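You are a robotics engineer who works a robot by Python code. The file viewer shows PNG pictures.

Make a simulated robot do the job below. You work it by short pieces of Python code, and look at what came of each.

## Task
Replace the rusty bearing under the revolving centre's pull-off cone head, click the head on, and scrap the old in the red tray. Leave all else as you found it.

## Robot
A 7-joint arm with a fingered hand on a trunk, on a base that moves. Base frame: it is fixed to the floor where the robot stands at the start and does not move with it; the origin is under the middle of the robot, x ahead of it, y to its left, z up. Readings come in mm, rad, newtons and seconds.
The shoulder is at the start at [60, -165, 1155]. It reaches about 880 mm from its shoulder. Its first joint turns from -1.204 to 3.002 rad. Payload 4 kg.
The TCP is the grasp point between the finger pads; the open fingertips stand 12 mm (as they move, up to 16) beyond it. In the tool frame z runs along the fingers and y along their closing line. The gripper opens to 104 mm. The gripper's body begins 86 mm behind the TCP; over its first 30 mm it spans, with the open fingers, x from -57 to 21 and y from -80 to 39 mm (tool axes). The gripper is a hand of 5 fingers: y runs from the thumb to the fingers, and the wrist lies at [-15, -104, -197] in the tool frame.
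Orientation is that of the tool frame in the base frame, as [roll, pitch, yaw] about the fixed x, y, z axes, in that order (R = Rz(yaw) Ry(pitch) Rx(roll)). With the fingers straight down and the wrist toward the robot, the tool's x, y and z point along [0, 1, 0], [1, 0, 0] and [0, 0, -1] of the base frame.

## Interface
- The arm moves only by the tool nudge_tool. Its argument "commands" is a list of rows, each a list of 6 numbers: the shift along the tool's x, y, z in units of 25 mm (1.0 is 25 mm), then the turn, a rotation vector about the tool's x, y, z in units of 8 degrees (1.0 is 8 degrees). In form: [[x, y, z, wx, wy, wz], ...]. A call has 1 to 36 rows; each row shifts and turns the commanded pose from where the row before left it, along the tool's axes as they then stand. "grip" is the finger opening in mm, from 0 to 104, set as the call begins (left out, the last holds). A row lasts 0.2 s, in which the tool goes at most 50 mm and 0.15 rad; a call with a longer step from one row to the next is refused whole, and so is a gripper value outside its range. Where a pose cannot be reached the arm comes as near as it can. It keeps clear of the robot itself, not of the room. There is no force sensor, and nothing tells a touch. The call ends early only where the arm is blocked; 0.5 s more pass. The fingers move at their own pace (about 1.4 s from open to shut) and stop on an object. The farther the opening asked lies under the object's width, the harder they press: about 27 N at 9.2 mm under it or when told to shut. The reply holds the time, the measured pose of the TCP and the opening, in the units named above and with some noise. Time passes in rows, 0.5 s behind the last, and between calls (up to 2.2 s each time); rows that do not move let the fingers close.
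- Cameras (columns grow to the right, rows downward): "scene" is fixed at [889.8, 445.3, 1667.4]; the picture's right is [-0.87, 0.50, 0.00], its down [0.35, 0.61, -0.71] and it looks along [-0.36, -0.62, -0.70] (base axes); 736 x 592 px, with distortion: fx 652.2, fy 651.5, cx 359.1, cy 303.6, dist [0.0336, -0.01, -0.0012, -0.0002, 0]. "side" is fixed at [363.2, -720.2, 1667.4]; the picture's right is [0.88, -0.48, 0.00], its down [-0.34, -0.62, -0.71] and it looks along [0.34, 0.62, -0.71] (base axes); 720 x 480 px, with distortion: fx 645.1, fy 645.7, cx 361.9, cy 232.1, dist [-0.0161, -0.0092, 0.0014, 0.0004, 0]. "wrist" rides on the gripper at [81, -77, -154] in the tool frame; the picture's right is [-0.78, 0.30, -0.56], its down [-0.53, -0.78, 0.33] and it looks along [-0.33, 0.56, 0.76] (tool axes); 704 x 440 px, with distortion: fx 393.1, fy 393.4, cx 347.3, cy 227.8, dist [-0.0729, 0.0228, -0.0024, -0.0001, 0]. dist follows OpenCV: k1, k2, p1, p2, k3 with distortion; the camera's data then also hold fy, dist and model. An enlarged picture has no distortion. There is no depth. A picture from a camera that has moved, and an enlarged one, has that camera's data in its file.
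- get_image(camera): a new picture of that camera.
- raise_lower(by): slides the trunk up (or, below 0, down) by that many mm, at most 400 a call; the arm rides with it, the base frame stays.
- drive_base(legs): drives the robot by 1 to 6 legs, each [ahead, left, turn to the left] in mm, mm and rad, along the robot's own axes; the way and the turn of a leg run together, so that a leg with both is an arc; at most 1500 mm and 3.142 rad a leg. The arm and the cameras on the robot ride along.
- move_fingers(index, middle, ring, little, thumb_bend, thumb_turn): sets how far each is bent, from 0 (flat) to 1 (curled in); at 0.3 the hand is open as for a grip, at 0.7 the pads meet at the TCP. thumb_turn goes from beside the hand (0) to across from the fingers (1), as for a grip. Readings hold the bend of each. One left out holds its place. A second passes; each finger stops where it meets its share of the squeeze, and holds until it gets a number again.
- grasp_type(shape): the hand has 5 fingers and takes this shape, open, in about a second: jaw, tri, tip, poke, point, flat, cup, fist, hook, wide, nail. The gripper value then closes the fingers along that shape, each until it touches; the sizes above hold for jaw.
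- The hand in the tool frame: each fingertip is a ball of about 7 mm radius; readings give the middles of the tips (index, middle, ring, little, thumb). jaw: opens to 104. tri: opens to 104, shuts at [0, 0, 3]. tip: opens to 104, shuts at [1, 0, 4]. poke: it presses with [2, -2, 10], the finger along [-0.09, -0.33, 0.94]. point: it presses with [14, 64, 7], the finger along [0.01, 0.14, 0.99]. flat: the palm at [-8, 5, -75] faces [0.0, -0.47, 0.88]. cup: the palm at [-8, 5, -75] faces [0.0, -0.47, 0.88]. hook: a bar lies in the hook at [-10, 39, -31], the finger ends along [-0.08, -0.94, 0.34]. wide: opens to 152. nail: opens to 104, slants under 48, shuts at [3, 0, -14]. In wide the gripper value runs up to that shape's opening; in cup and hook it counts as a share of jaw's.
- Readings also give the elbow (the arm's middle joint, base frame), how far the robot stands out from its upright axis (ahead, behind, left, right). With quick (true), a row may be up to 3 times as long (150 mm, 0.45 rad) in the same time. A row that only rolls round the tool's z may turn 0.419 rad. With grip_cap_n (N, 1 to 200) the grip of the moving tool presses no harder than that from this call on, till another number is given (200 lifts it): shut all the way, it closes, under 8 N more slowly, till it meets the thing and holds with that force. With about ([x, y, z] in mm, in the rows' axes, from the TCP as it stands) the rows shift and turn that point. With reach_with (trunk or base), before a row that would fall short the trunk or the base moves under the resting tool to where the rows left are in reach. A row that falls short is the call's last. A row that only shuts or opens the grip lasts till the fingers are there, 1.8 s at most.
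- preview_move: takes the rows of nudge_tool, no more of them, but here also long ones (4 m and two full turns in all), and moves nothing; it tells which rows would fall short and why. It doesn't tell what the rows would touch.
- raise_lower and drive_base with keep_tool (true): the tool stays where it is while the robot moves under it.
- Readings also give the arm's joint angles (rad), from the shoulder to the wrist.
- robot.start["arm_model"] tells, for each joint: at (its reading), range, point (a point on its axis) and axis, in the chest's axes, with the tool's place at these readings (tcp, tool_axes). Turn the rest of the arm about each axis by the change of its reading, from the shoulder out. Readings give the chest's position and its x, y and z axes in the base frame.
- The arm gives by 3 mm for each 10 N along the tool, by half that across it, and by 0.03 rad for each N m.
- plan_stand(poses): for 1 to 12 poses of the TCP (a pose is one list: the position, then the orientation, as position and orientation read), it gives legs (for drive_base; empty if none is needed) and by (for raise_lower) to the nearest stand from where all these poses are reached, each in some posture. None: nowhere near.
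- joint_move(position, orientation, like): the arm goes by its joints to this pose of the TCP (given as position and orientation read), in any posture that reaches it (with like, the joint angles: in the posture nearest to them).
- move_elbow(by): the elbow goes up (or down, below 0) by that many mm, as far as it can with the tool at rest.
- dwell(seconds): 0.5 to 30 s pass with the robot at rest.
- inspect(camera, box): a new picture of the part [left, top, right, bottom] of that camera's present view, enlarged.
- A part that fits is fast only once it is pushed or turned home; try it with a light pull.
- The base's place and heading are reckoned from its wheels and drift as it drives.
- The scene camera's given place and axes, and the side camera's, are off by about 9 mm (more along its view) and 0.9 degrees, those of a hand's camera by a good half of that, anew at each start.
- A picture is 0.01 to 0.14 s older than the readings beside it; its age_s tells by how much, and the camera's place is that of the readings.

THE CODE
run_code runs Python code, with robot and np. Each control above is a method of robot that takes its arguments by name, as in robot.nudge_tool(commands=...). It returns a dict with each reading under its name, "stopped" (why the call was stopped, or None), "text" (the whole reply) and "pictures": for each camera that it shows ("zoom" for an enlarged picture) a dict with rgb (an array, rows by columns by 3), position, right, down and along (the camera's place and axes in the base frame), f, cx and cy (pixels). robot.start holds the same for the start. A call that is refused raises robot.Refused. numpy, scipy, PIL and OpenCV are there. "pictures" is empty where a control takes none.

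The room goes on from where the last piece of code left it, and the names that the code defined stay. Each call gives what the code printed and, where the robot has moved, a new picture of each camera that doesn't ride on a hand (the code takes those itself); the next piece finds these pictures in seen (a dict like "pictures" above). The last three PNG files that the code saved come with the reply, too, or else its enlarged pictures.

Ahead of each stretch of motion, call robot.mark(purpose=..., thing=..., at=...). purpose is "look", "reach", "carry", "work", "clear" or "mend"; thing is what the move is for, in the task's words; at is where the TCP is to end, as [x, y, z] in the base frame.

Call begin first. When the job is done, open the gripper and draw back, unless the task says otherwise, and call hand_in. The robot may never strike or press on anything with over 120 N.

Request:
begin()

```text
The code runs in /workdir/runs/start0.
time_s: 0.0
position: [291.2, 114.1, 1138.8]
orientation: [3.141, -0.001, 1.571]
grip_width: 103.7
shape: jaw
bend: [0.3, 0.3, 0.3, 0.3, 0.3, 0.97]
fingertips: [[5.9, 58.4, 2.1], [-10.7, 59.4, 4.6], [-28.0, 58.9, 0.1], [-42.6, 57.1, -18.8], [-0.8, -58.2, 1.6]]
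joint angles: [2.182, 0.108, -1.307, 2.168, 1.689, -1.805, 2.07]
elbow: [337.2, -181.9, 1354.8]
trunk travel left (down, up): [-650.0, 260.0]
robot x, y, heading: [-3.8, -0.5, -0.001]
stands out: [419.0, 240.0, 240.0, 258.0]
chest position: [1.4, -0.2, 1155.4]
chest axes: [[1.0, 0.0, -0.0019], [0.0, 1.0, 0.0008], [0.0019, -0.0008, 1.0]]
at 0 s; pictures: scene, side
```

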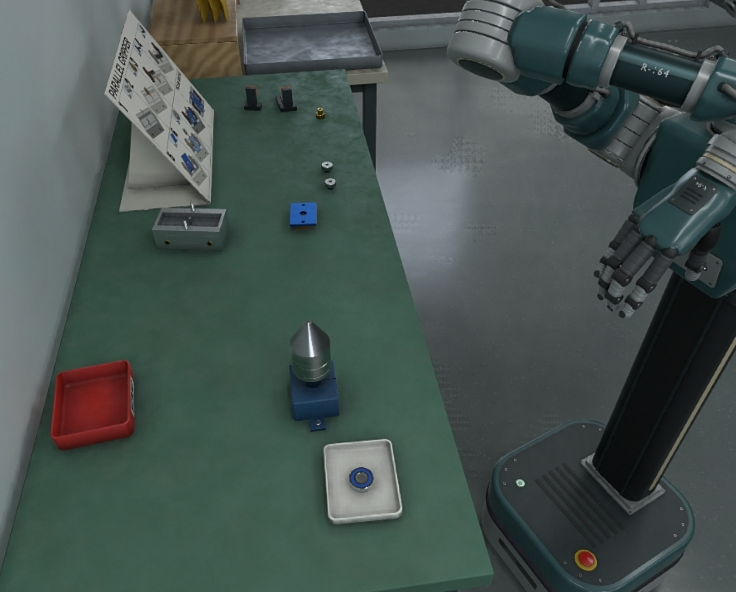

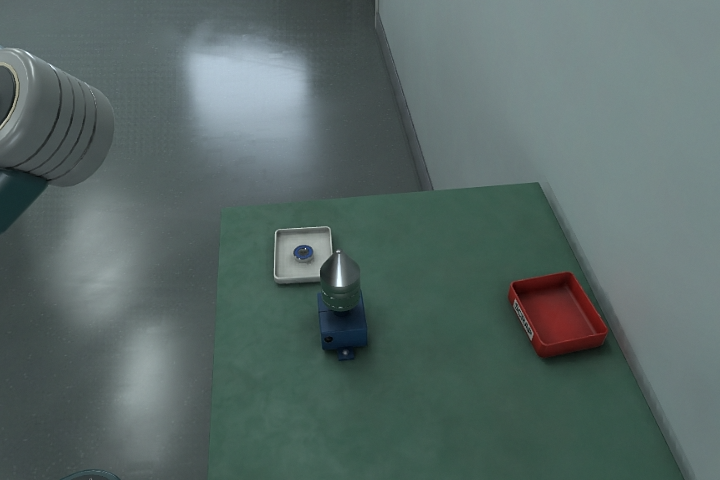

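```python
from PIL import Image
import cv2, json
print({k:v for k,v in robot.start.items() if k not in('pictures',)})
for k,p in robot.start['pictures'].items(): print(k,{a:b for a,b in p.items() if a!='rgb'})
Z={}
def zoom(cam,box,name):
    r=robot.inspect(camera=cam,box=box)
    p=r['pictures']['zoom']; Z[name]=p
    Image.fromarray(p['rgb']).save(name+'.png')
    print(name,p['rgb'].shape,{a:b for a,b in p.items() if a!='rgb'})
    return p
zoom('scene',[255,310,375,440],'s1');zoom('side',[280,240,400,370],'d1');zoom('scene',[310,430,410,530],'s2')
```

```text
{'stopped': None, 'text': 'time_s: 0.0\nposition: [291.2, 114.1, 1138.8]\norientation: [3.141, -0.001, 1.571]\ngrip_width: 103.7\nshape: jaw\nbend: [0.3, 0.3, 0.3, 0.3, 0.3, 0.97]\nfingertips: [[5.9, 58.4, 2.1], [-10.7, 59.4, 4.6], [-28.0, 58.9, 0.1], [-42.6, 57.1, -18.8], [-0.8, -58.2, 1.6]]\njoint angles: [2.182, 0.108, -1.307, 2.168, 1.689, -1.805, 2.07]\nelbow: [337.2, -181.9, 1354.8]\ntrunk travel left (down, up): [-650.0, 260.0]\nrobot x, y, heading: [-3.8, -0.5, -0.001]\nstands out: [419.0, 240.0, 240.0, 258.0]\nchest position: [1.4, -0.2, 1155.4]\nchest axes: [[1.0, 0.0, -0.0019], [0.0, 1.0, 0.0008], [0.0019, -0.0008, 1.0]]', 'time_s': 0.0, 'position': [291.2, 114.1, 1138.8], 'orientation': [3.141, -0.001, 1.571], 'grip_width': 103.7, 'shape': 'jaw', 'bend': [0.3, 0.3, 0.3, 0.3, 0.3, 0.97], 'fingertips': [[5.9, 58.4, 2.1], [-10.7, 59.4, 4.6], [-28.0, 58.9, 0.1], [-42.6, 57.1, -18.8], [-0.8, -58.2, 1.6]], 'joint angles': [2.182, 0.108, -1.307, 2.168, 1.689, -1.805, 2.07], 'elbow': [337.2, -181.9, 1354.8], 'trunk travel left (down, up)': [-650.0, 260.0], 'robot x, y, heading': [-3.8, -0.5, -0.001], 'stands out': [419.0, 240.0, 240.0, 258.0], 'chest position': [1.4, -0.2, 1155.4], 'chest axes': [[1.0, 0.0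, -0.0019], [0.0, 1.0, 0.0008], [0.0019, -0.0008, 1.0]], 'arm_model': {'at': [2.18219, 0.10838, -1.3076, 2.16822, 1.68965, -1.80415, 2.06944], 'range': [[-1.15192, 2.96706], [-0.40143, 2.56563], [-2.56563, 2.56563], [0.03491, 2.51327], [-2.86234, 2.86234], [-2.00713, 2.00713], [-3.00197, 3.00197]], 'point': [[57.8, -94.0, 0.1], [57.8, -164.0, 0.2], [140.7, -175.0, 58.5], [332.9, -181.4, 200.2], [293.4, -84.9, 202.7], [182.3, 101.0, 181.6], [215.5, 101.0, 137.8]], 'axis': [[0.0, -1.0, 0.0008], [0.5755, -0.0007, -0.8178], [0.813, -0.1077, 0.5722], [-0.5787, -0.2579, 0.7737], [-0.5105, 0.8544, -0.097], [0.7002, 0.4785, 0.5299], [0.6037, -0.0005, -0.7972]], 'slides': [False, False, False, False, False, False, False], 'tcp': [287.2, 115.9, -15.4], 'tool_axes': [[0.0, 1.0, -0.0006], [1.0, 0.0, 0.0024], [0.0024, -0.0006, -1.0]]}}
scene {'position': array([ 889.8,  445.3, 1667.4]), 'right': array([-0.8654,  0.501 ,  0.    ]), 'down': array([ 0.3515,  0.6072, -0.7125]), 'along': array([-0.357 , -0.6167, -0.7016]), 'f': 652.2, 'cx': 359.1, 'cy': 303.6, 'fy': 651.5, 'dist': array([ 0.0336, -0.01  , -0.0012, -0.0002,  0.    ]), 'model': 'radial', 'age_s': 0.056}
wrist {'position': array([ 215.6,  195. , 1293.5]), 'right': array([ 0.2968, -0.7778,  0.5539]), 'down': array([-0.777 , -0.5339, -0.3334]), 'along': array([ 0.5551, -0.3315, -0.7629]), 'f': 393.1, 'cx': 347.3, 'cy': 227.8, 'fy': 393.4, 'dist': array([-0.0729,  0.0228, -0.0024, -0.0001,  0.    ]), 'model': 'radial', 'age_s': 0.031}
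side {'position': array([ 363.2, -720.2, 1667.4]), 'right': array([ 0.8769, -0.4807,  0.    ]), 'down': array([-0.3396, -0.6194, -0.7078]), 'along': array([ 0.3403,  0.6206, -0.7064]), 'f': 645.1, 'cx': 361.9, 'cy': 232.1, 'fy': 645.7, 'dist': array([-0.0161, -0.0092,  0.0014,  0.0004,  0.    ]), 'model': 'radial', 'age_s': 0.071}
s1 (589, 736, 3) {'position': array([ 889.8,  445.3, 1667.4]), 'right': array([-0.8654,  0.501 ,  0.    ]), 'down': array([ 0.3515,  0.6072, -0.7125]), 'along': array([-0.357 , -0.6167, -0.7016]), 'f': 2953.7, 'cx': 567.3, 'cy': -29.2, 'age_s': 0.056}
d1 (482, 720, 3) {'position': array([ 363.2, -720.2, 1667.4]), 'right': array([ 0.8769, -0.4807,  0.    ]), 'down': array([-0.3396, -0.6194, -0.7078]), 'along': array([ 0.3403,  0.6206, -0.7064]), 'f': 2394.6, 'cx': 441.4, 'cy': -29.3, 'age_s': 0.071}
s2 (589, 736, 3) {'position': array([ 889.8,  445.3, 1667.4]), 'right': array([-0.8654,  0.501 ,  0.    ]), 'down': array([ 0.3515,  0.6072, -0.7125]), 'along': array([-0.357 , -0.6167, -0.7016]), 'f': 3857.4, 'cx': 362.5, 'cy': -748.1, 'age_s': 0.056}
at 0 s; pictures: s1.png, d1.png, s2.png
```

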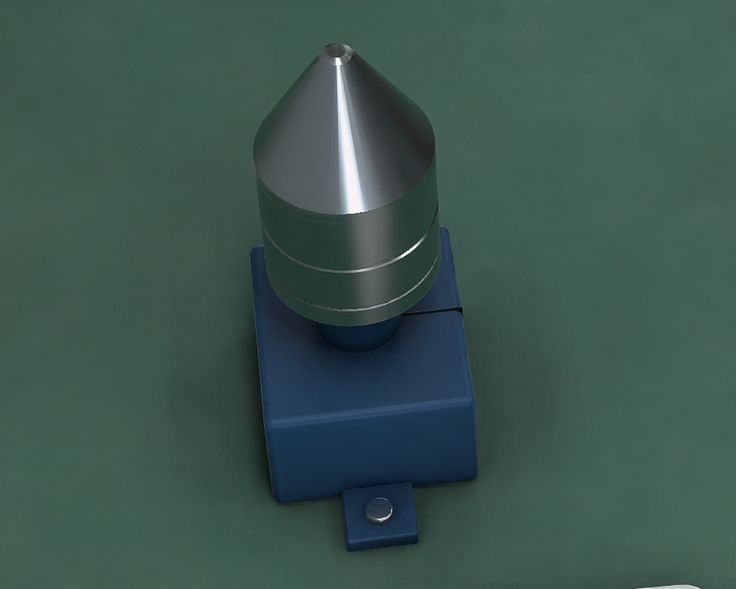

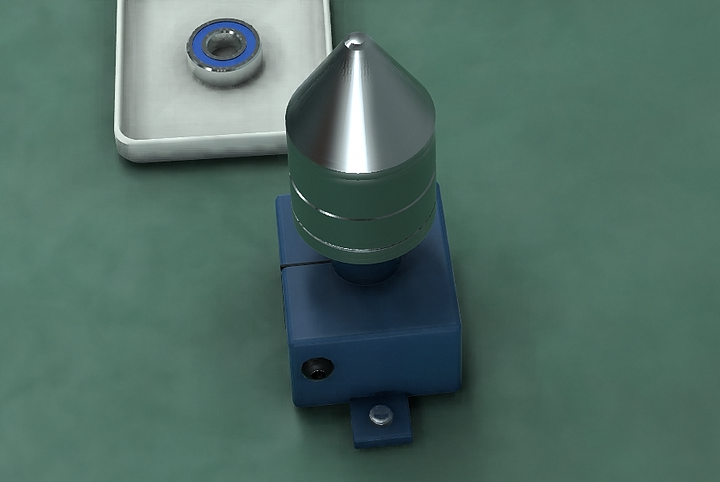

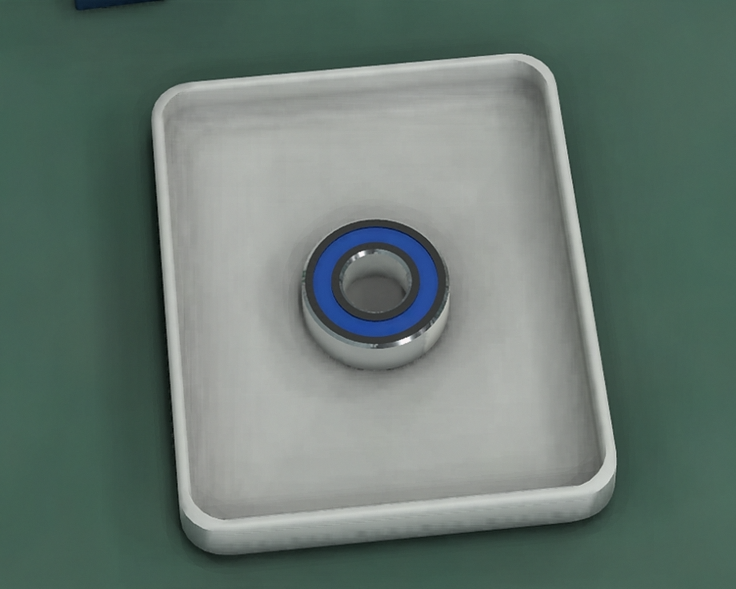

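```python
def ray(p,u,v):
    if 'dist' in p and p['dist'] is not None:
        K=np.array([[p['f'],0,p['cx']],[0,p.get('fy',p['f']),p['cy']],[0,0,1.]])
        x,y=cv2.undistortPoints(np.array([[[u,v]]],float),K,np.array(p['dist'],float))[0,0]
    else:
        x,y=(u-p['cx'])/p['f'],(v-p['cy'])/p.get('fy',p['f'])
    d=np.array(p['right'])*x+np.array(p['down'])*y+np.array(p['along'])
    return np.array(p['position'],float),d/np.linalg.norm(d)
def tri(*obs):
    A=np.zeros((3,3));b=np.zeros(3);R=[]
    for p,u,v in obs:
        o,d=ray(p,u,v);M=np.eye(3)-np.outer(d,d);A+=M;b+=M@o;R.append((o,M))
    X=np.linalg.solve(A,b)
    return X.round(1),[round(float(np.linalg.norm(M@(X-o))),1) for o,M in R]
def onz(p,u,v,z):
    o,d=ray(p,u,v);return (o+d*(z-o[2])/d[2]).round(1)
def proj(p,X):
    q=np.array(X,float)-p['position'];x,y,z=q@p['right'],q@p['down'],q@p['along']
    x/=z;y/=z
    if 'dist' in p:
        k1,k2,p1,p2,k3=p['dist'];r=x*x+y*y;s=1+k1*r+k2*r*r+k3*r**3
        x,y=x*s+2*p1*x*y+p2*(r+2*x*x),y*s+p1*(r+2*y*y)+2*p2*x*y
    return np.array([p['cx']+p['f']*x,p['cy']+p.get('fy',p['f'])*y])
print('tip',tri((Z['s1'],338,50),(Z['d1'],355,39)))
print('brg',tri((Z['s2'],376,281),(Z['d1'],224,42)))
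S=robot.start['pictures']['scene'];D=robot.start['pictures']['side']
print('table corner',tri((S,493,574),(D,221,208)))
print('tray corner',tri((S,52,440),(D,571,273)))
Image.fromarray(robot.start['pictures']['wrist']['rgb']).save('w0.png')
zoom('scene',[570,190,720,330],'sh');zoom('side',[490,255,630,375],'dr')
```

```text
tip (array([ 634. , -148.7,  999.9]), [4.3, 4.3])
brg (array([645.7,  20.8, 835.2]), [4.7, 4.7])
table corner (array([561.7, 218.9, 817.1]), [3.8, 3.8])
tray corner (array([1011.6, -256.5,  850.2]), [6.9, 6.9])
sh (589, 736, 3) {'position': array([ 889.8,  445.3, 1667.4]), 'right': array([-0.8654,  0.501 ,  0.    ]), 'down': array([ 0.3515,  0.6072, -0.7125]), 'along': array([-0.357 , -0.6167, -0.7016]), 'f': 2752.7, 'cx': -830.1, 'cy': 477.2, 'age_s': 0.056}
dr (482, 720, 3) {'position': array([ 363.2, -720.2, 1667.4]), 'right': array([ 0.8769, -0.4807,  0.    ]), 'down': array([-0.3396, -0.6194, -0.7078]), 'along': array([ 0.3403,  0.6206, -0.7064]), 'f': 2586.4, 'cx': -436.0, 'cy': -91.4, 'age_s': 0.071}
at 0 s; pictures: w0.png, sh.png, dr.png
```

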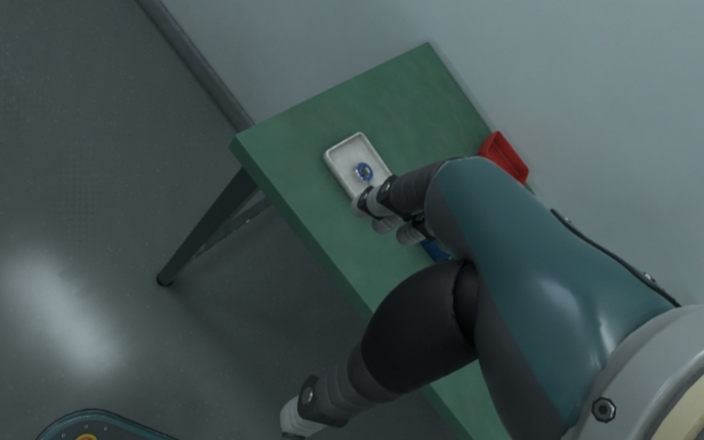

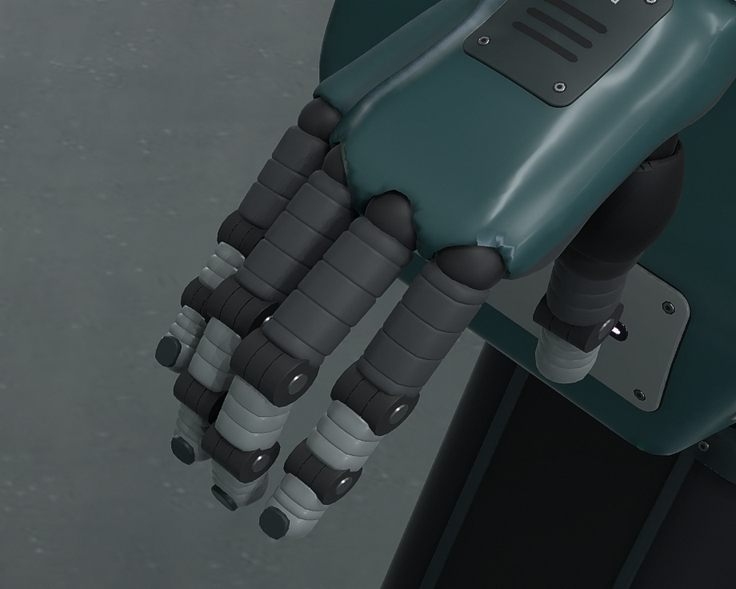

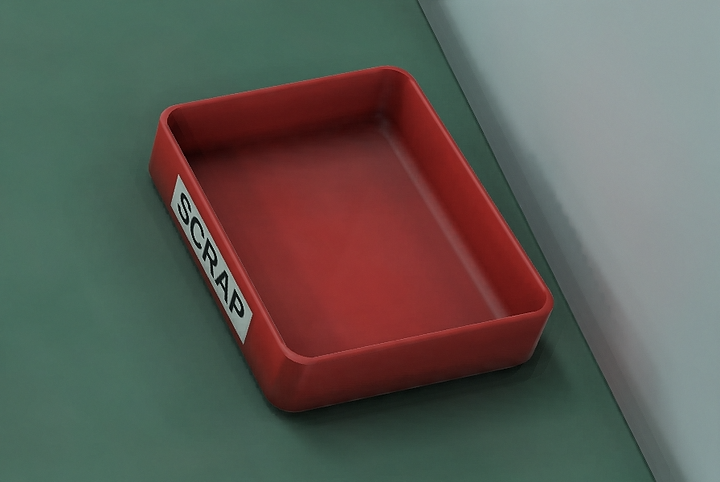

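```python
zoom('scene',[275,315,345,400],'s3');zoom('side',[305,245,375,325],'d3');zoom('side',[265,218,345,290],'d4')
```

```text
s3 (589, 736, 3) {'position': array([ 889.8,  445.3, 1667.4]), 'right': array([-0.8654,  0.501 ,  0.    ]), 'down': array([ 0.3515,  0.6072, -0.7125]), 'along': array([-0.357 , -0.6167, -0.7016]), 'f': 4512.2, 'cx': 707.4, 'cy': -78.9, 'age_s': 0.056}
d3 (482, 720, 3) {'position': array([ 363.2, -720.2, 1667.4]), 'right': array([ 0.8769, -0.4807,  0.    ]), 'down': array([-0.3396, -0.6194, -0.7078]), 'along': array([ 0.3403,  0.6206, -0.7064]), 'f': 3893.1, 'cx': 492.3, 'cy': -78.0, 'age_s': 0.071}
d4 (482, 720, 3) {'position': array([ 363.2, -720.2, 1667.4]), 'right': array([ 0.8769, -0.4807,  0.    ]), 'down': array([-0.3396, -0.6194, -0.7078]), 'along': array([ 0.3403,  0.6206, -0.7064]), 'f': 4318.6, 'cx': 741.1, 'cy': 94.6, 'age_s': 0.071}
at 0 s; pictures: s3.png, d3.png, d4.png
```

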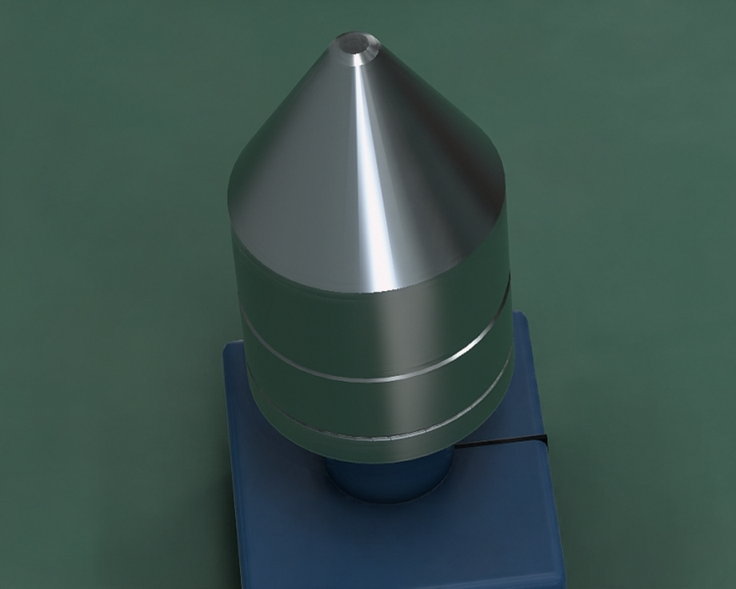

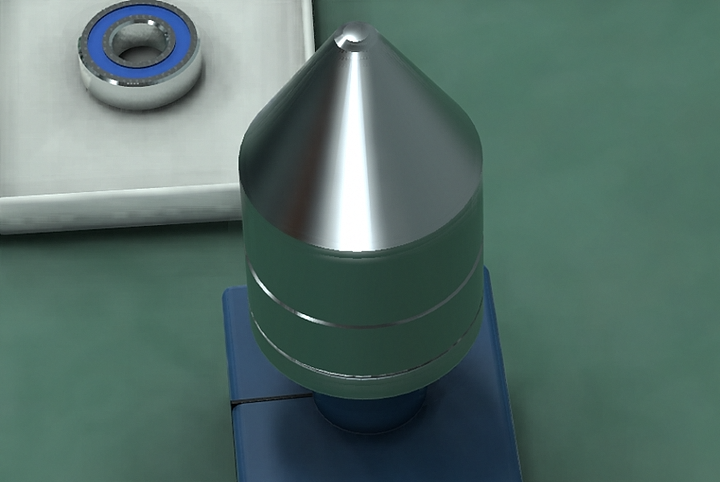

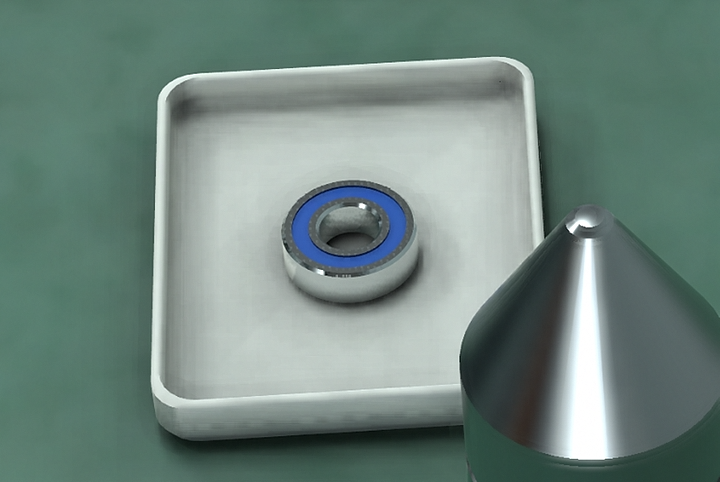

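```python
from scipy.spatial.transform import Rotation as Rot
for uv in [(493,574),(346,70),(420,323)]: print('edge',onz(S,*uv,820))
for uv in [(221,208),(208,478),(539,182)]: print('edge D',onz(D,*uv,820))
for uv in [(166,106),(400,66),(553,304),(297,362)]: print('red rim',onz(Z['dr'],*uv,850))
for uv in [(160,88),(545,55),(618,490),(190,530)]: print('white rim',onz(Z['s2'],*uv,835))
def ori(yaw_deg): return [np.pi,0,np.pi/2+np.radians(yaw_deg)]
for y in (0,-15,-25):
    r=robot.plan_stand(poses=[[634,-149,941]+ori(y),[634,-149,1040]+ori(y),[646,21,830]+ori(y),[930,-315,845]+ori(y),[930,-315,920]+ori(y),[620,-300,860]+ori(y)])
    print(y,r['text'])
W0=robot.start['pictures']['wrist']
print(tri((W0,235,136),(S,493,574),(D,221,208)),tri((W0,429,41),(D,539,182)))
zoom('wrist',[300,110,420,220],'w0z')
```

```text
edge [559.2 221.  820. ]
edge [    9.1 -1151.5   820. ]
edge [ 388.8 -201.7  820. ]
edge D [564.2 213.2 820. ]
edge D [ 363.9 -286.9  820. ]
edge D [1153.9  -22.   820. ]
red rim [ 920.5 -224.2  850. ]
red rim [1020.9 -253.9  850. ]
red rim [ 989.  -376.9  850. ]
red rim [ 884.2 -350.3  850. ]
white rim [660.9 -52.  835. ]
white rim [571.7 -11.7 835. ]
white rim [620.   97.6 835. ]
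white rim [710.6  56.6 835. ]
0 legs: [[225.0, -150.0, 0.0]]
by: 0.0
-15 legs: [[300.0, -150.0, 0.0]]
by: 100.0
-25 legs: [[300.0, -150.0, 0.0]]
by: 100.0
(array([565.7, 212.3, 827.2]), [11.0, 11.2, 5.3]) (array([1144.5,  -30.4,  835.2]), [4.0, 4.0])
w0z (442, 704, 3) {'position': array([ 215.6,  195. , 1293.5]), 'right': array([ 0.2968, -0.7778,  0.5539]), 'down': array([-0.777 , -0.5339, -0.3334]), 'along': array([ 0.5551, -0.3315, -0.7629]), 'f': 1569.3, 'cx': 300.6, 'cy': 472.7, 'age_s': 0.031}
at 0 s; pictures: scene, side, w0z.png
```

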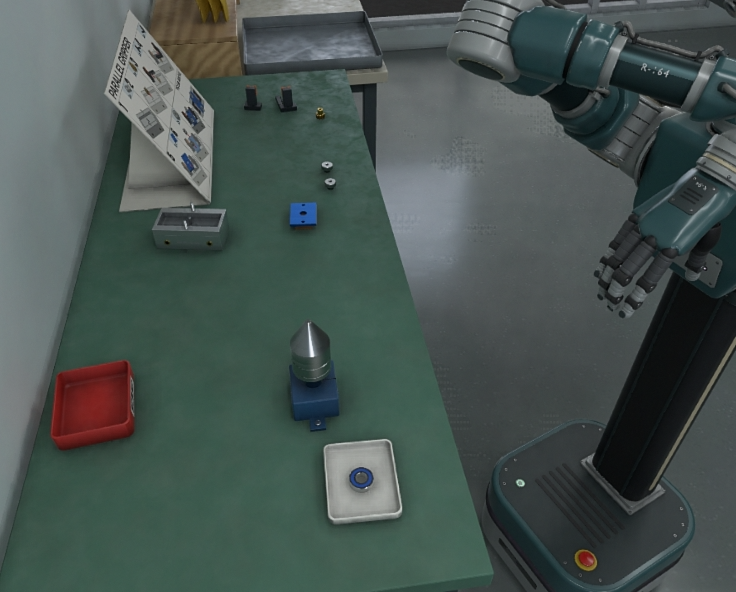

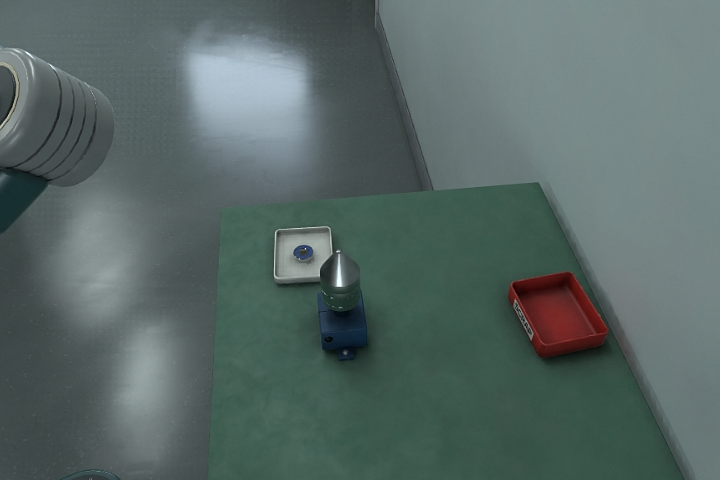

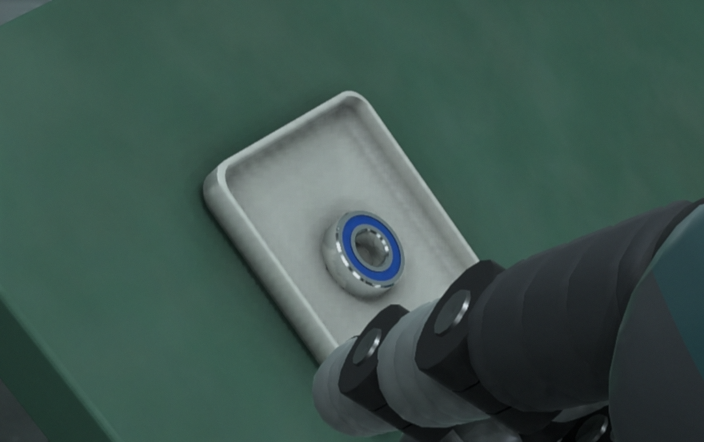

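```python
def Rm(o): return Rot.from_euler('xyz',o).as_matrix()
def Rz(d): return Rot.from_euler('z',d,degrees=True).as_matrix()
R0=np.array([[0,1,0],[1,0,0],[0,0,-1.]])
def Rt(yaw,tilt=0):  # tilt>0: fingers lean forward (tool +y)
    return Rz(yaw)@R0@Rot.from_euler('x',-tilt,degrees=True).as_matrix()
def rows_from(p,R,poses):
    rows=[]
    for q,Q in poses:
        q=np.array(q,float)
        rows.append(list(R.T@(q-p)/25)+list(Rot.from_matrix(R.T@Q).as_rotvec()/np.radians(8)))
        p,R=q,Q
    return [[float(x) for x in r] for r in rows]
st=robot.start
p0=np.array(st['position']);Rs=Rm(st['orientation'])
th=-21.8
U=Rz(th)
def test(u0,v0,tilt,dz=0):
    b=U@np.array([u0,v0,dz])
    f=lambda X:U.T@(np.array(X,float)-b)
    P=[([634,-149,1050],0),([634,-149,941],0),([634,-149,1010],0),([600,-280,1010],0),([600,-280,860],0),([600,-280,980],0),([634,-149,980],0),([634,-149,915],0),([634,-149,980],0),([940,-297,920],tilt),([940,-297,845],tilt),([940,-297,920],tilt),([646,21,930],0),([646,21,830],0)]
    r=robot.preview_move(commands=rows_from(p0,Rs,[(f(X),Rt(0,t)) for X,t in P]))
    print(u0,v0,tilt,dz,b.round(),r['text'])
test(180,130,0);test(180,130,15);test(185,180,0);test(185,180,0,-60)
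```

```text
180 130 0 0 [215.  54.   0.] every row is in reach
fingertips at the last pose, as now bent (base frame): [[469.0, 136.0, 827.0], [470.0, 119.0, 826.0], [470.0, 102.0, 830.0], [468.0, 87.0, 849.0], [352.0, 130.0, 828.0]]
180 130 15 0 [215.  54.   0.] every row is in reach
fingertips at the last pose, as now bent (base frame): [[469.0, 136.0, 827.0], [470.0, 119.0, 826.0], [470.0, 102.0, 830.0], [468.0, 87.0, 849.0], [352.0, 130.0, 828.0]]
185 180 0 0 [239.  98.   0.] every row is in reach
fingertips at the last pose, as now bent (base frame): [[464.0, 86.0, 827.0], [465.0, 69.0, 826.0], [465.0, 52.0, 830.0], [463.0, 37.0, 849.0], [347.0, 80.0, 828.0]]
185 180 0 -60 [239.  98. -60.] every row is in reach
fingertips at the last pose, as now bent (base frame): [[464.0, 86.0, 887.0], [465.0, 69.0, 886.0], [465.0, 52.0, 890.0], [463.0, 37.0, 909.0], [347.0, 80.0, 888.0]]
at 0 s; pictures: scene, side
```

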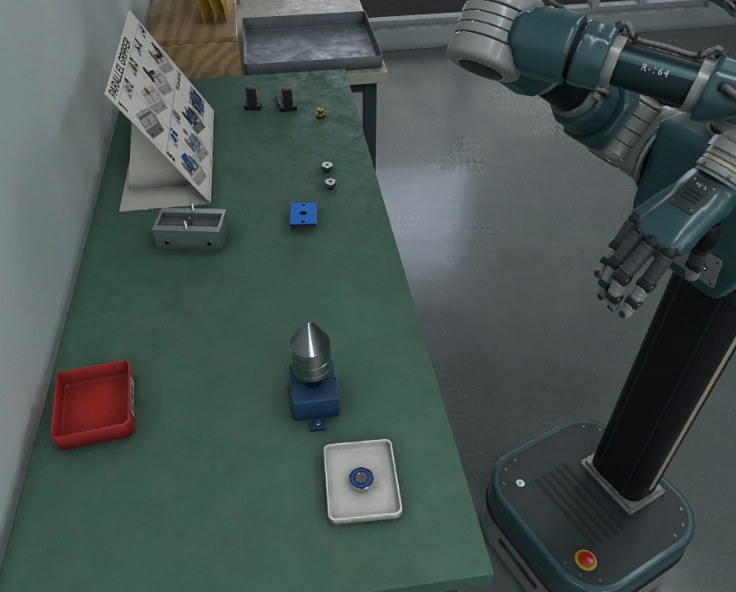

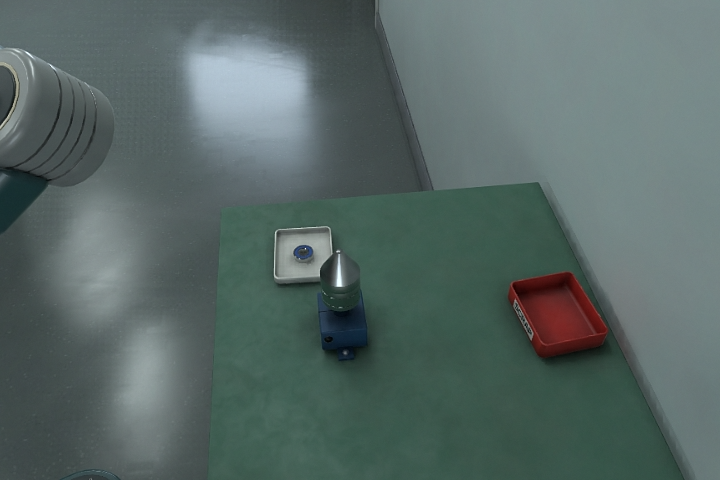

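```python
t=np.radians(th);V=np.array([[np.sin(t)/t,-(1-np.cos(t))/t],[(1-np.cos(t))/t,np.sin(t)/t]])
al=np.linalg.solve(V,[219,58]);print(al)
robot.mark(purpose='reach',thing='cone head',at=[530,54,1139])
r=robot.drive_base(legs=[[float(al[0]),float(al[1]),float(t)]]);print(r['text'])
WP=[]
def wpic(name,save=True):
    r=robot.get_image(camera='wrist');p=r['pictures']['wrist'];p['tcp']=np.array(r['position']) if 'position' in r else None
    p['ori']=r.get('orientation');p['tips']=r.get('fingertips');Z[name]=p
    if save: Image.fromarray(p['rgb']).save(name+'.png')
    return r
r2=wpic('w1');print(r2['text']);print({a:b for a,b in Z['w1'].items() if a!='rgb'})
```

```text
[205.31764542  98.96135632]
time_s: 2.2
position: [528.3, 54.4, 1139.3]
orientation: [-3.138, -0.001, 1.184]
grip_width: 103.7
shape: jaw
bend: [0.3, 0.3, 0.3, 0.3, 0.3, 0.97]
fingertips: [[5.9, 58.4, 2.1], [-10.7, 59.4, 4.6], [-28.0, 58.9, 0.1], [-42.6, 57.1, -18.8], [-0.8, -58.2, 1.6]]
joint angles: [2.18, 0.11, -1.307, 2.168, 1.689, -1.803, 2.068]
elbow: [457.7, -237.5, 1350.3]
trunk travel left (down, up): [-650.0, 260.0]
robot x, y, heading: [212.5, 56.9, -0.387]
stands out: [420.0, 240.0, 240.0, 259.0]
chest position: [217.7, 56.8, 1155.2]
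chest axes: [[0.9267, -0.3757, -0.0022], [0.3757, 0.9267, 0.0008], [0.0018, -0.0016, 1.0]]
taken
{'position': array([ 490.8,  157.3, 1293.4]), 'right': array([-0.015 , -0.8312,  0.5558]), 'down': array([-0.9215, -0.2041, -0.3302]), 'along': array([ 0.388 , -0.5171, -0.763 ]), 'f': 393.1, 'cx': 347.3, 'cy': 227.8, 'fy': 393.4, 'dist': array([-0.0729,  0.0228, -0.0024, -0.0001,  0.    ]), 'model': 'radial', 'age_s': 0.031, 'tcp': None, 'ori': None, 'tips': None}
at 2 s; pictures: scene, side, w1.png
```

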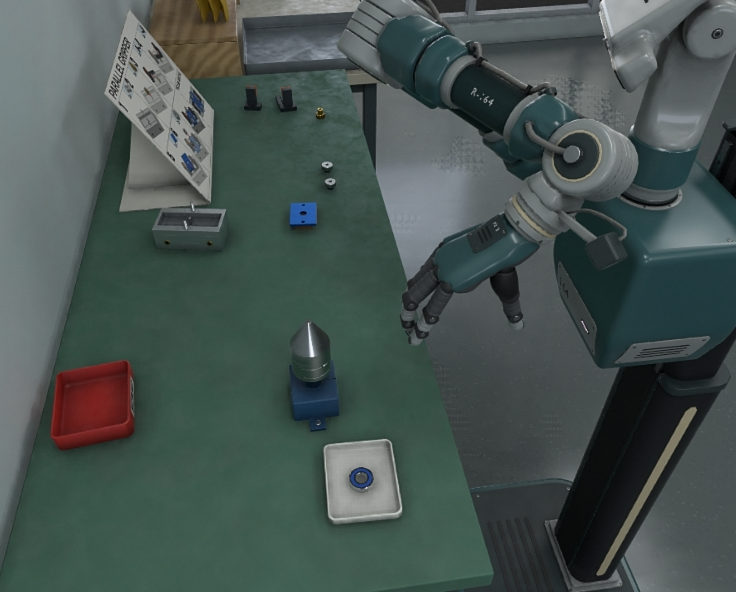

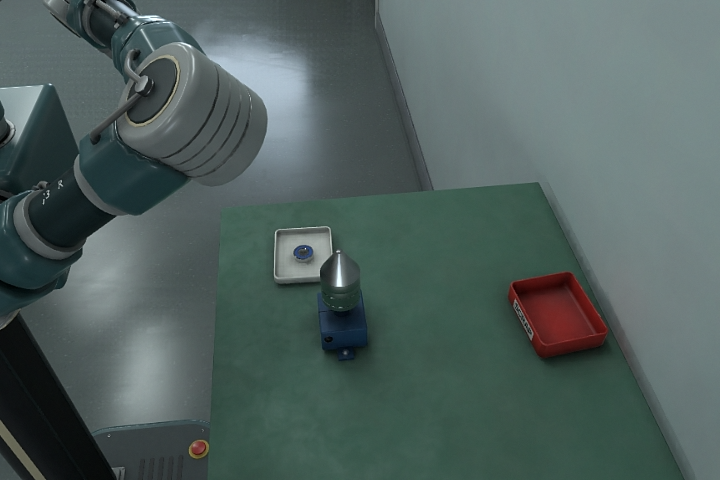

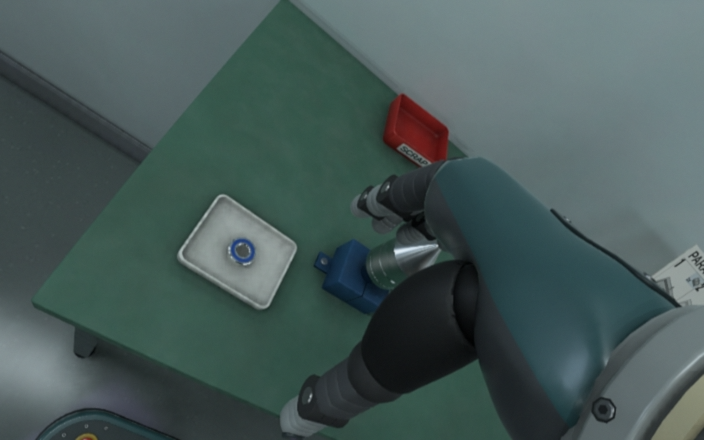

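```python
ST={}
ST['w1']=r
zoom('wrist',[170,185,310,315],'w1a');zoom('wrist',[300,200,460,320],'w1b');zoom('scene',[390,250,540,360],'sh1')
```

```text
w1a (442, 704, 3) {'position': array([ 490.8,  157.3, 1293.4]), 'right': array([-0.015 , -0.8312,  0.5558]), 'down': array([-0.9215, -0.2041, -0.3302]), 'along': array([ 0.388 , -0.5171, -0.763 ]), 'f': 1312.9, 'cx': 715.8, 'cy': 144.2, 'age_s': 0.031}
w1b (442, 704, 3) {'position': array([ 490.8,  157.3, 1293.4]), 'right': array([-0.015 , -0.8312,  0.5558]), 'down': array([-0.9215, -0.2041, -0.3302]), 'along': array([ 0.388 , -0.5171, -0.763 ]), 'f': 1433.3, 'cx': 230.9, 'cy': 101.4, 'age_s': 0.031}
sh1 (589, 736, 3) {'position': array([ 889.8,  445.3, 1667.4]), 'right': array([-0.8654,  0.501 ,  0.    ]), 'down': array([ 0.3515,  0.6072, -0.7125]), 'along': array([-0.357 , -0.6167, -0.7016]), 'f': 3209.2, 'cx': -152.0, 'cy': 287.4, 'age_s': 0.089}
at 2 s; pictures: w1a.png, w1b.png, sh1.png
```

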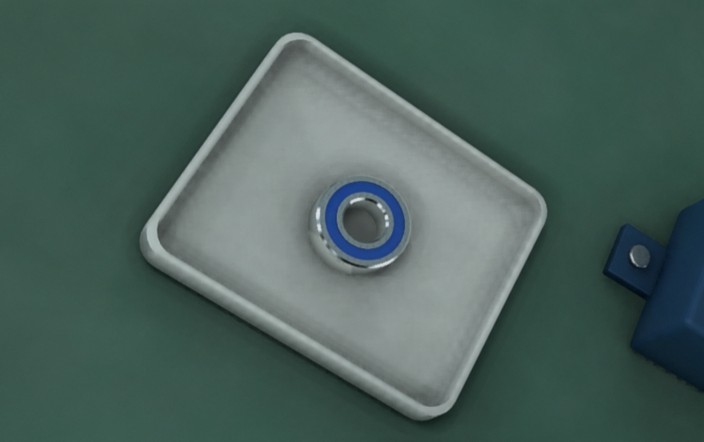

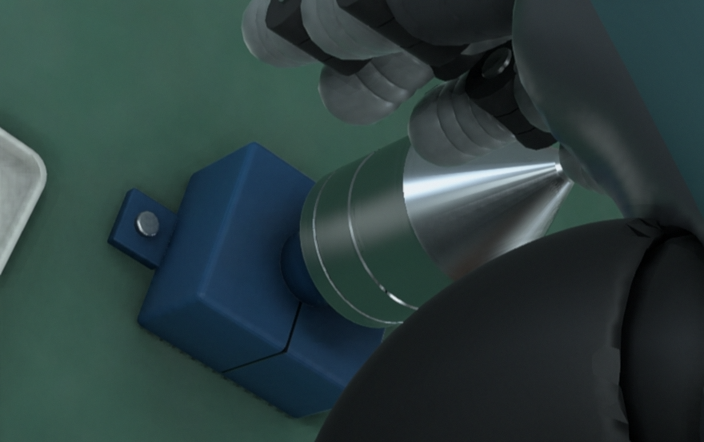

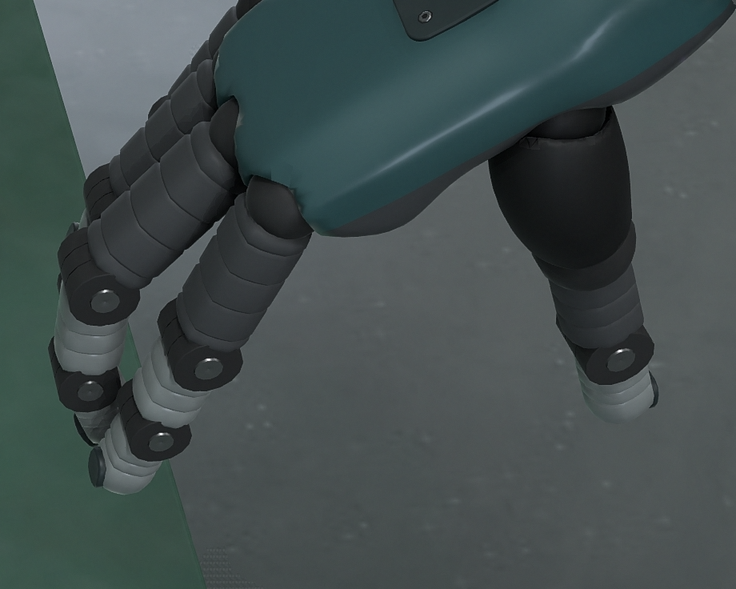

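```python
def blue_ell(p,box=None):
    im=p['rgb'].astype(float);m=((im[...,2]-im[...,0]>45)&(im[...,2]-im[...,1]>28)&(im[...,2]>70)).astype(np.uint8)
    if box: 
        mm=np.zeros_like(m);mm[box[1]:box[3],box[0]:box[2]]=1;m*=mm
    cs,h=cv2.findContours(m,cv2.RETR_CCOMP,cv2.CHAIN_APPROX_NONE)
    cs=sorted(cs,key=lambda c:-cv2.contourArea(c))[:2]
    return [np.round(np.r_[e[0],e[1],e[2]],1) for e in (cv2.fitEllipse(c) for c in cs if len(c)>20)]
for n,b in [('s2',(280,200,470,380)),('d4',(270,170,430,300)),('w1a',(300,160,420,280)),('w0z',(320,200,420,300))]: print(n,blue_ell(Z[n],b))
def tipsW(r): return np.array(r['position'])+np.array(r['fingertips'])@Rm(r['orientation']).T
for n in ['sh1','w1b','w1']:
    print(n,[proj(Z[n],X).round() for X in tipsW(r)])
print('sh',[proj(Z['sh'],X).round() for X in tipsW(robot.start)])
zoom('wrist',[260,370,380,440],'w1t');zoom('wrist',[335,175,445,255],'w1f');zoom('scene',[290,395,350,440],'sb')
```

```text
s2 [array([374.9, 281.6, 108.9, 124.3,  90.4]), array([375. , 281.2,  79.8,  89.2,  87.9])]
d4 [array([348.7, 226.9,  79.9, 114.7,  84.1]), array([348.6, 226.9,  60.3,  82.1,  84.6])]
w1a [array([364.3, 220.5,  75.1,  82.6, 131.8]), array([364.6, 220.3,  54.7,  59.8, 133.2])]
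w0z [array([370.9, 247.7,  49. ,  72.5, 144.2]), array([371. , 247.7,  36.3,  52.3, 145.3])]
sh1 [array([111., 389.]), array([ 92., 346.]), array([ 81., 280.]), array([ 81., 179.]), array([597., 316.])]
w1b [array([303.,  33.]), array([375.,  92.]), array([473., 144.]), array([626., 165.]), array([ 61., 876.])]
w1 [array([367., 209.]), array([387., 225.]), array([414., 239.]), array([455., 245.]), array([302., 435.])]
sh [array([265., 444.]), array([216., 416.]), array([177., 368.]), array([161., 287.]), array([534., 292.])]
w1t (442, 704, 3) {'position': array([ 490.8,  157.3, 1293.4]), 'right': array([-0.015 , -0.8312,  0.5558]), 'down': array([-0.9215, -0.2041, -0.3302]), 'along': array([ 0.388 , -0.5171, -0.763 ]), 'f': 2247.8, 'cx': 512.4, 'cy': -813.9, 'age_s': 0.031}
w1f (442, 704, 3) {'position': array([ 490.8,  157.3, 1293.4]), 'right': array([-0.015 , -0.8312,  0.5558]), 'down': array([-0.9215, -0.2041, -0.3302]), 'along': array([ 0.388 , -0.5171, -0.763 ]), 'f': 2160.7, 'cx': 115.8, 'cy': 290.8, 'age_s': 0.031}
sb (589, 736, 3) {'position': array([ 889.8,  445.3, 1667.4]), 'right': array([-0.8654,  0.501 ,  0.    ]), 'down': array([ 0.3515,  0.6072, -0.7125]), 'along': array([-0.357 , -0.6167, -0.7016]), 'f': 8009.8, 'cx': 847.4, 'cy': -1105.2, 'age_s': 0.089}
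at 2 s; pictures: w1t.png, w1f.png, sb.png
```

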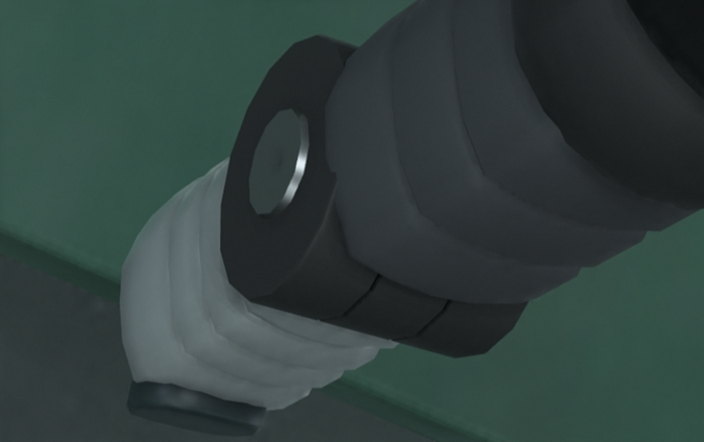

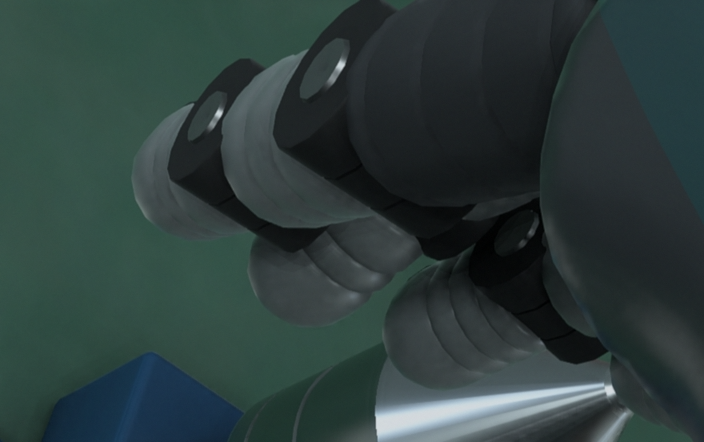

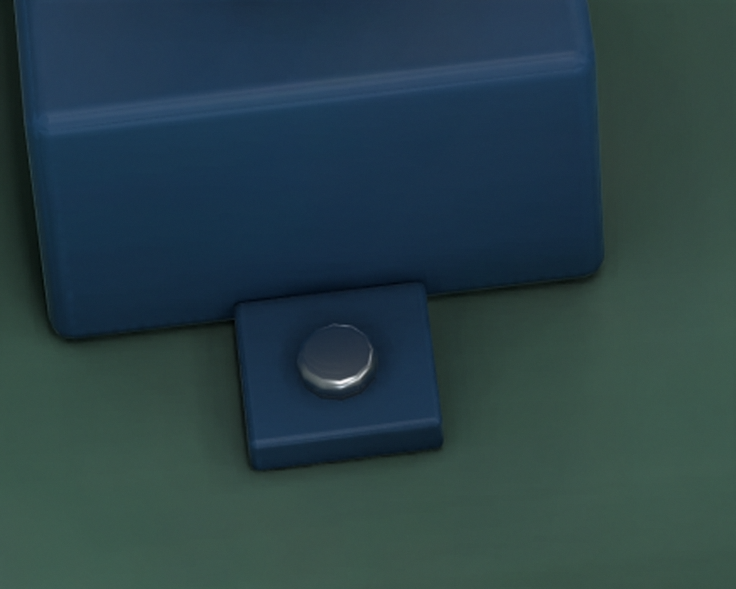

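```python
from scipy.optimize import least_squares
def camname(p):
    if np.allclose(p['position'],S['position'],atol=1): return 'scene'
    if np.allclose(p['position'],D['position'],atol=1): return 'side'
    return 'wrist'
CAL={'scene':np.zeros(6),'side':np.zeros(6),'wrist':np.zeros(6)}
def corr(p,cal=None,extra=None):
    cal=cal or CAL
    c=cal[camname(p)].copy()
    if extra is not None: c=c+extra
    A=np.array([p['right'],p['down'],p['along']]).T
    u_,_,vt=np.linalg.svd(A);A=u_@vt
    B=A@Rot.from_rotvec(np.radians(c[3:])).as_matrix()
    q=dict(p);q['position']=np.array(p['position'])+A@c[:3];q['right'],q['down'],q['along']=B.T
    return q
Z['S']=S;Z['D']=D;Z['W0']=W0
OBS=[ # picture, landmark, u, v, sigma(px)
('s2','brg',375,281.4,1),('d4','brg',348.7,226.9,1),('w1a','brg',364.4,220.4,.7),
('s3','tip',354,43,2),('d3','tip',353,34,3),('w1b','tip',570,170,8),
('sb','boltA',336,352,3),('w1a','boltA',640,256,1.5),('w1b','boltA',148,223,1.5),
('S','c1',493,574,1.5),('D','c1',221,208,1.5),('w1','c1',33,302,1.5),
('D','c2',539,182,1.5),('w1','c2',284,-2,3),
('sb','blk1',580,58,6),('w1b','blk1',203,297,3),('d1','blk1',277,198,4),
('sb','blk2',42,122,6),('w1b','blk2',254,146,4),
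('s3','slit',546,440,3),('d3','slit',233,403,3),('w1b','slit',287,350,2),
]
tw=tipsW(r)
KNOWN=[('sh1',tw[0],127,463,5),('sh1',tw[4],618,388,5),('w1f',tw[0],198,173,8),('w1f',tw[1],311,262,8),('w1f',tw[2],449,323,8),('w1t',tw[4],235,285,14)]
LM={}
def BA(verbose=True):
    global CAL,LM,EX
    names=sorted({o[1] for o in OBS})
    grp={}
    def g(n):
        p=Z[n]
        return tuple(np.round(np.array(p['position'])/3)) if camname(p)=='wrist' else None
    gs=sorted({g(o[0]) for o in OBS}-{None})
    X0=[LM[n] if n in LM else tri(*[(Z[o[0]],o[2],o[3]) for o in OBS if o[1]==n])[0] for n in names]
    x0=np.r_[CAL['scene'],CAL['side'],CAL['wrist'],np.ravel(X0),np.zeros(6*len(gs))]
    def un(x):
        cal={'scene':x[:6],'side':x[6:12],'wrist':x[12:18]}
        L=dict(zip(names,x[18:18+3*len(names)].reshape(-1,3)))
        E=dict(zip(gs,x[18+3*len(names):].reshape(-1,6)))
        return cal,L,E
    def res(x):
        cal,L,E=un(x);out=[];cc={}
        for n,l,u,v,s in OBS:
            if n not in cc: cc[n]=corr(Z[n],cal,E.get(g(n)))
            out+=list((proj(cc[n],L[l])-[u,v])/s)
        for n,X,u,v,s in KNOWN: out+=list((proj(corr(Z[n],cal),X)-[u,v])/s)
        out+=list(x[:12]/np.array([7,7,10,.7,.7,.7]*2))+list(x[12:18]/np.array([3,3,4,.4,.4,.4]))
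        for e in E.values(): out+=list(e/np.array([.4,.4,.4,.1,.1,.1]))
        if 'c1' in L and 'c2' in L: out.append((L['c1'][2]-L['c2'][2])/2)
        return np.array(out)
    s=least_squares(res,x0,loss='soft_l1',f_scale=2)
    CAL,LM,EX=un(s.x)
    sd=np.sqrt(np.diag(np.linalg.inv(s.jac.T@s.jac)))
    if verbose:
        for i,k in enumerate(CAL): print(k,CAL[k].round(2),sd[6*i:6*i+6].round(2))
        for i,k in enumerate(names): print(k,LM[k].round(1),sd[18+3*i:21+3*i].round(1))
        rr=res(s.x)
        for i,o in enumerate(OBS+KNOWN):
            if np.abs(rr[2*i:2*i+2]).max()>1.5: print('res',o[0],o[1],rr[2*i:2*i+2].round(1))
        print('cost',s.cost)
BA()
```

```text
scene [ 0.66 -7.13 -0.05  0.73 -0.37  0.01] [4.57 5.08 5.85 0.37 0.34 0.29]
side [-0.04 -2.74  3.4   0.62 -0.31  0.19] [4.7  6.23 8.76 0.35 0.27 0.38]
wrist [ 1.35  1.84 -9.69 -0.15  0.15 -0.02] [1.23 1.3  1.73 0.31 0.29 0.28]
blk1 [ 615.5 -104.9  891.4] [1.8 3.1 4. ]
blk2 [ 676.8 -129.4  890.6] [2.1 3.8 4.7]
boltA [ 651.6 -103.8  856.7] [1.9 3.4 4.6]
brg [643.4  14.9 862.8] [1.7 2.4 4.4]
c1 [561.2 208.  845.8] [2.  2.2 5.9]
c2 [1137.4  -21.6  845.7] [7.1 5.1 6.1]
slit [ 600.2 -139.3  892.8] [1.7 3.2 3.7]
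tip [ 632.3 -152.6 1022.7] [1.5 3.3 2.7]
cost 8.624291968136898
at 2 s; pictures: none, as the robot has not moved
```

```python
YAW=-22.0
CMD={'p':np.array(r['position'],float),'R':Rm(r['orientation'])}
def path(ways,vmax=35,acc=14,wmax=0.12,blend=0):
    """ways: list of (pos,R); returns poses along a polyline with rounded corners and an eased speed"""
    P=[CMD['p']]+[np.array(w[0],float) for w in ways];Q=[CMD['R']]+[w[1] for w in ways]
    pts=[];par=[]
    for i in range(len(P)-1):
        L=max(np.linalg.norm(P[i+1]-P[i]),Rot.from_matrix(Q[i].T@Q[i+1]).magnitude()*vmax/wmax,1e-3)
        n=max(2,int(L/.5))
        for s in np.arange(n)/n: pts.append(P[i]+(P[i+1]-P[i])*s);par.append(i+s)
    pts.append(P[-1]);par.append(len(P)-1)
    pts=np.array(pts);par=np.array(par)
    if blend>0:
        k=int(blend/.5);N=len(pts);cs=np.vstack([np.zeros(3),np.cumsum(pts,0)])
        pts=np.array([(cs[i+h+1]-cs[i-h])/(2*h+1) for i in range(N) for h in [min(k,i,N-1-i)]])
    L=(len(pts)-1)*.5
    n=1
    while True:
        v=np.array([min(vmax,acc*(i+1),acc*(n-i)) for i in range(n)],float)
        if v.sum()>=L: break
        n+=1
    s=np.cumsum(v)/v.sum()*(len(pts)-1);out=[]
    for x in s:
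        p=np.array([np.interp(x,np.arange(len(pts)),pts[:,j]) for j in range(3)]);t=np.interp(x,np.arange(len(pts)),par)
        i=min(int(t),len(P)-2);w=Rot.from_matrix(Q[i].T@Q[i+1]).as_rotvec()
        out.append((p,Q[i]@Rot.from_rotvec(w*(t-i)).as_matrix()))
    return out
def show(r):
    global LAST
    LAST=r
    e=Rot.from_matrix(Rm(r['orientation'])@CMD['R'].T).as_rotvec()
    print('t',r['time_s'],'pos',r['position'],'err',(np.array(r['position'])-CMD['p']).round(1),'rot err',e.round(4),'grip',r['grip_width'],'stopped',r['stopped'])
    print(' tips',r['fingertips'],'bend',r['bend'],'\n q',r['joint angles'],'elbow',r['elbow'],'chest',r['chest position'])
def go(ways,grip=None,cap=None,hold=0,**k):
    poses=path(ways,**k) if ways else []
    rows=rows_from(CMD['p'],CMD['R'],poses)+[[0.]*6]*hold
    kw={}
    if grip is not None: kw['grip']=grip
    if cap is not None: kw['grip_cap_n']=cap
    r=robot.nudge_tool(commands=rows,**kw)
    if poses: CMD['p'],CMD['R']=poses[-1]
    show(r)
    if r['stopped']: print(r['text'])
    return r
RD=Rt(YAW)
robot.mark(purpose='reach',thing='cone head',at=[632,-152,960])
r=robot.grasp_type(shape='tri');show(r)
r=go([([600,-88,1105],RD)])
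wpic('w2');ST['w2']=r;print(r['text'],r['pictures'].keys())
```

```text
t 3.1 pos [528.0, 54.7, 1139.6] err [-0.3  0.3  0.3] rot err [-0.0008 -0.0019 -0.    ] grip 102.2 stopped None
 tips [[8.1, 58.7, 3.4], [-9.2, 58.8, 3.3], [-24.3, -7.0, -49.6], [-35.8, -10.5, -55.9], [-0.8, -58.2, 1.6]] bend [0.31, 0.3, 0.92, 0.92, 0.3, 0.97] 
 q [2.182, 0.11, -1.307, 2.169, 1.689, -1.805, 2.068] elbow [457.5, -236.4, 1355.7] chest [217.7, 57.1, 1155.2]
t 5.8 pos [597.9, -87.7, 1105.0] err [-2.1  0.3  0. ] rot err [ 0.0015  0.0011 -0.0028] grip 102.2 stopped None
 tips [[8.1, 58.7, 3.4], [-9.2, 58.8, 3.3], [-24.9, -8.4, -54.9], [-36.2, -7.4, -62.1], [0.9, -60.1, 2.3]] bend [0.31, 0.3, 0.95, 0.96, 0.3, 0.97] 
 q [2.117, 0.546, -1.567, 2.231, 1.475, -1.585, 1.684] elbow [387.8, -359.3, 1310.9] chest [217.5, 56.0, 1154.2]
time_s: 5.8
position: [597.9, -87.7, 1105.0]
orientation: [-3.14, -0.001, 1.184]
grip_width: 102.2
shape: tri
bend: [0.31, 0.3, 0.95, 0.96, 0.3, 0.97]
fingertips: [[8.1, 58.7, 3.4], [-9.2, 58.8, 3.3], [-24.9, -8.4, -54.9], [-36.2, -7.4, -62.1], [0.9, -60.1, 2.3]]
joint angles: [2.117, 0.546, -1.567, 2.231, 1.475, -1.585, 1.684]
elbow: [387.8, -359.3, 1310.9]
joints allow a turn about the tool's z of: [2.269, -4.189]
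trunk travel left (down, up): [-650.0, 260.0]
robot x, y, heading: [212.9, 57.0, -0.387]
stands out: [485.0, 240.0, 240.0, 387.0]
chest position: [217.5, 56.0, 1154.2]
chest axes: [[0.9266, -0.376, -0.0022], [0.376, 0.9266, 0.0018], [0.0013, -0.0025, 1.0]] dict_keys([])
at 6 s; pictures: scene, side, w2.png
```

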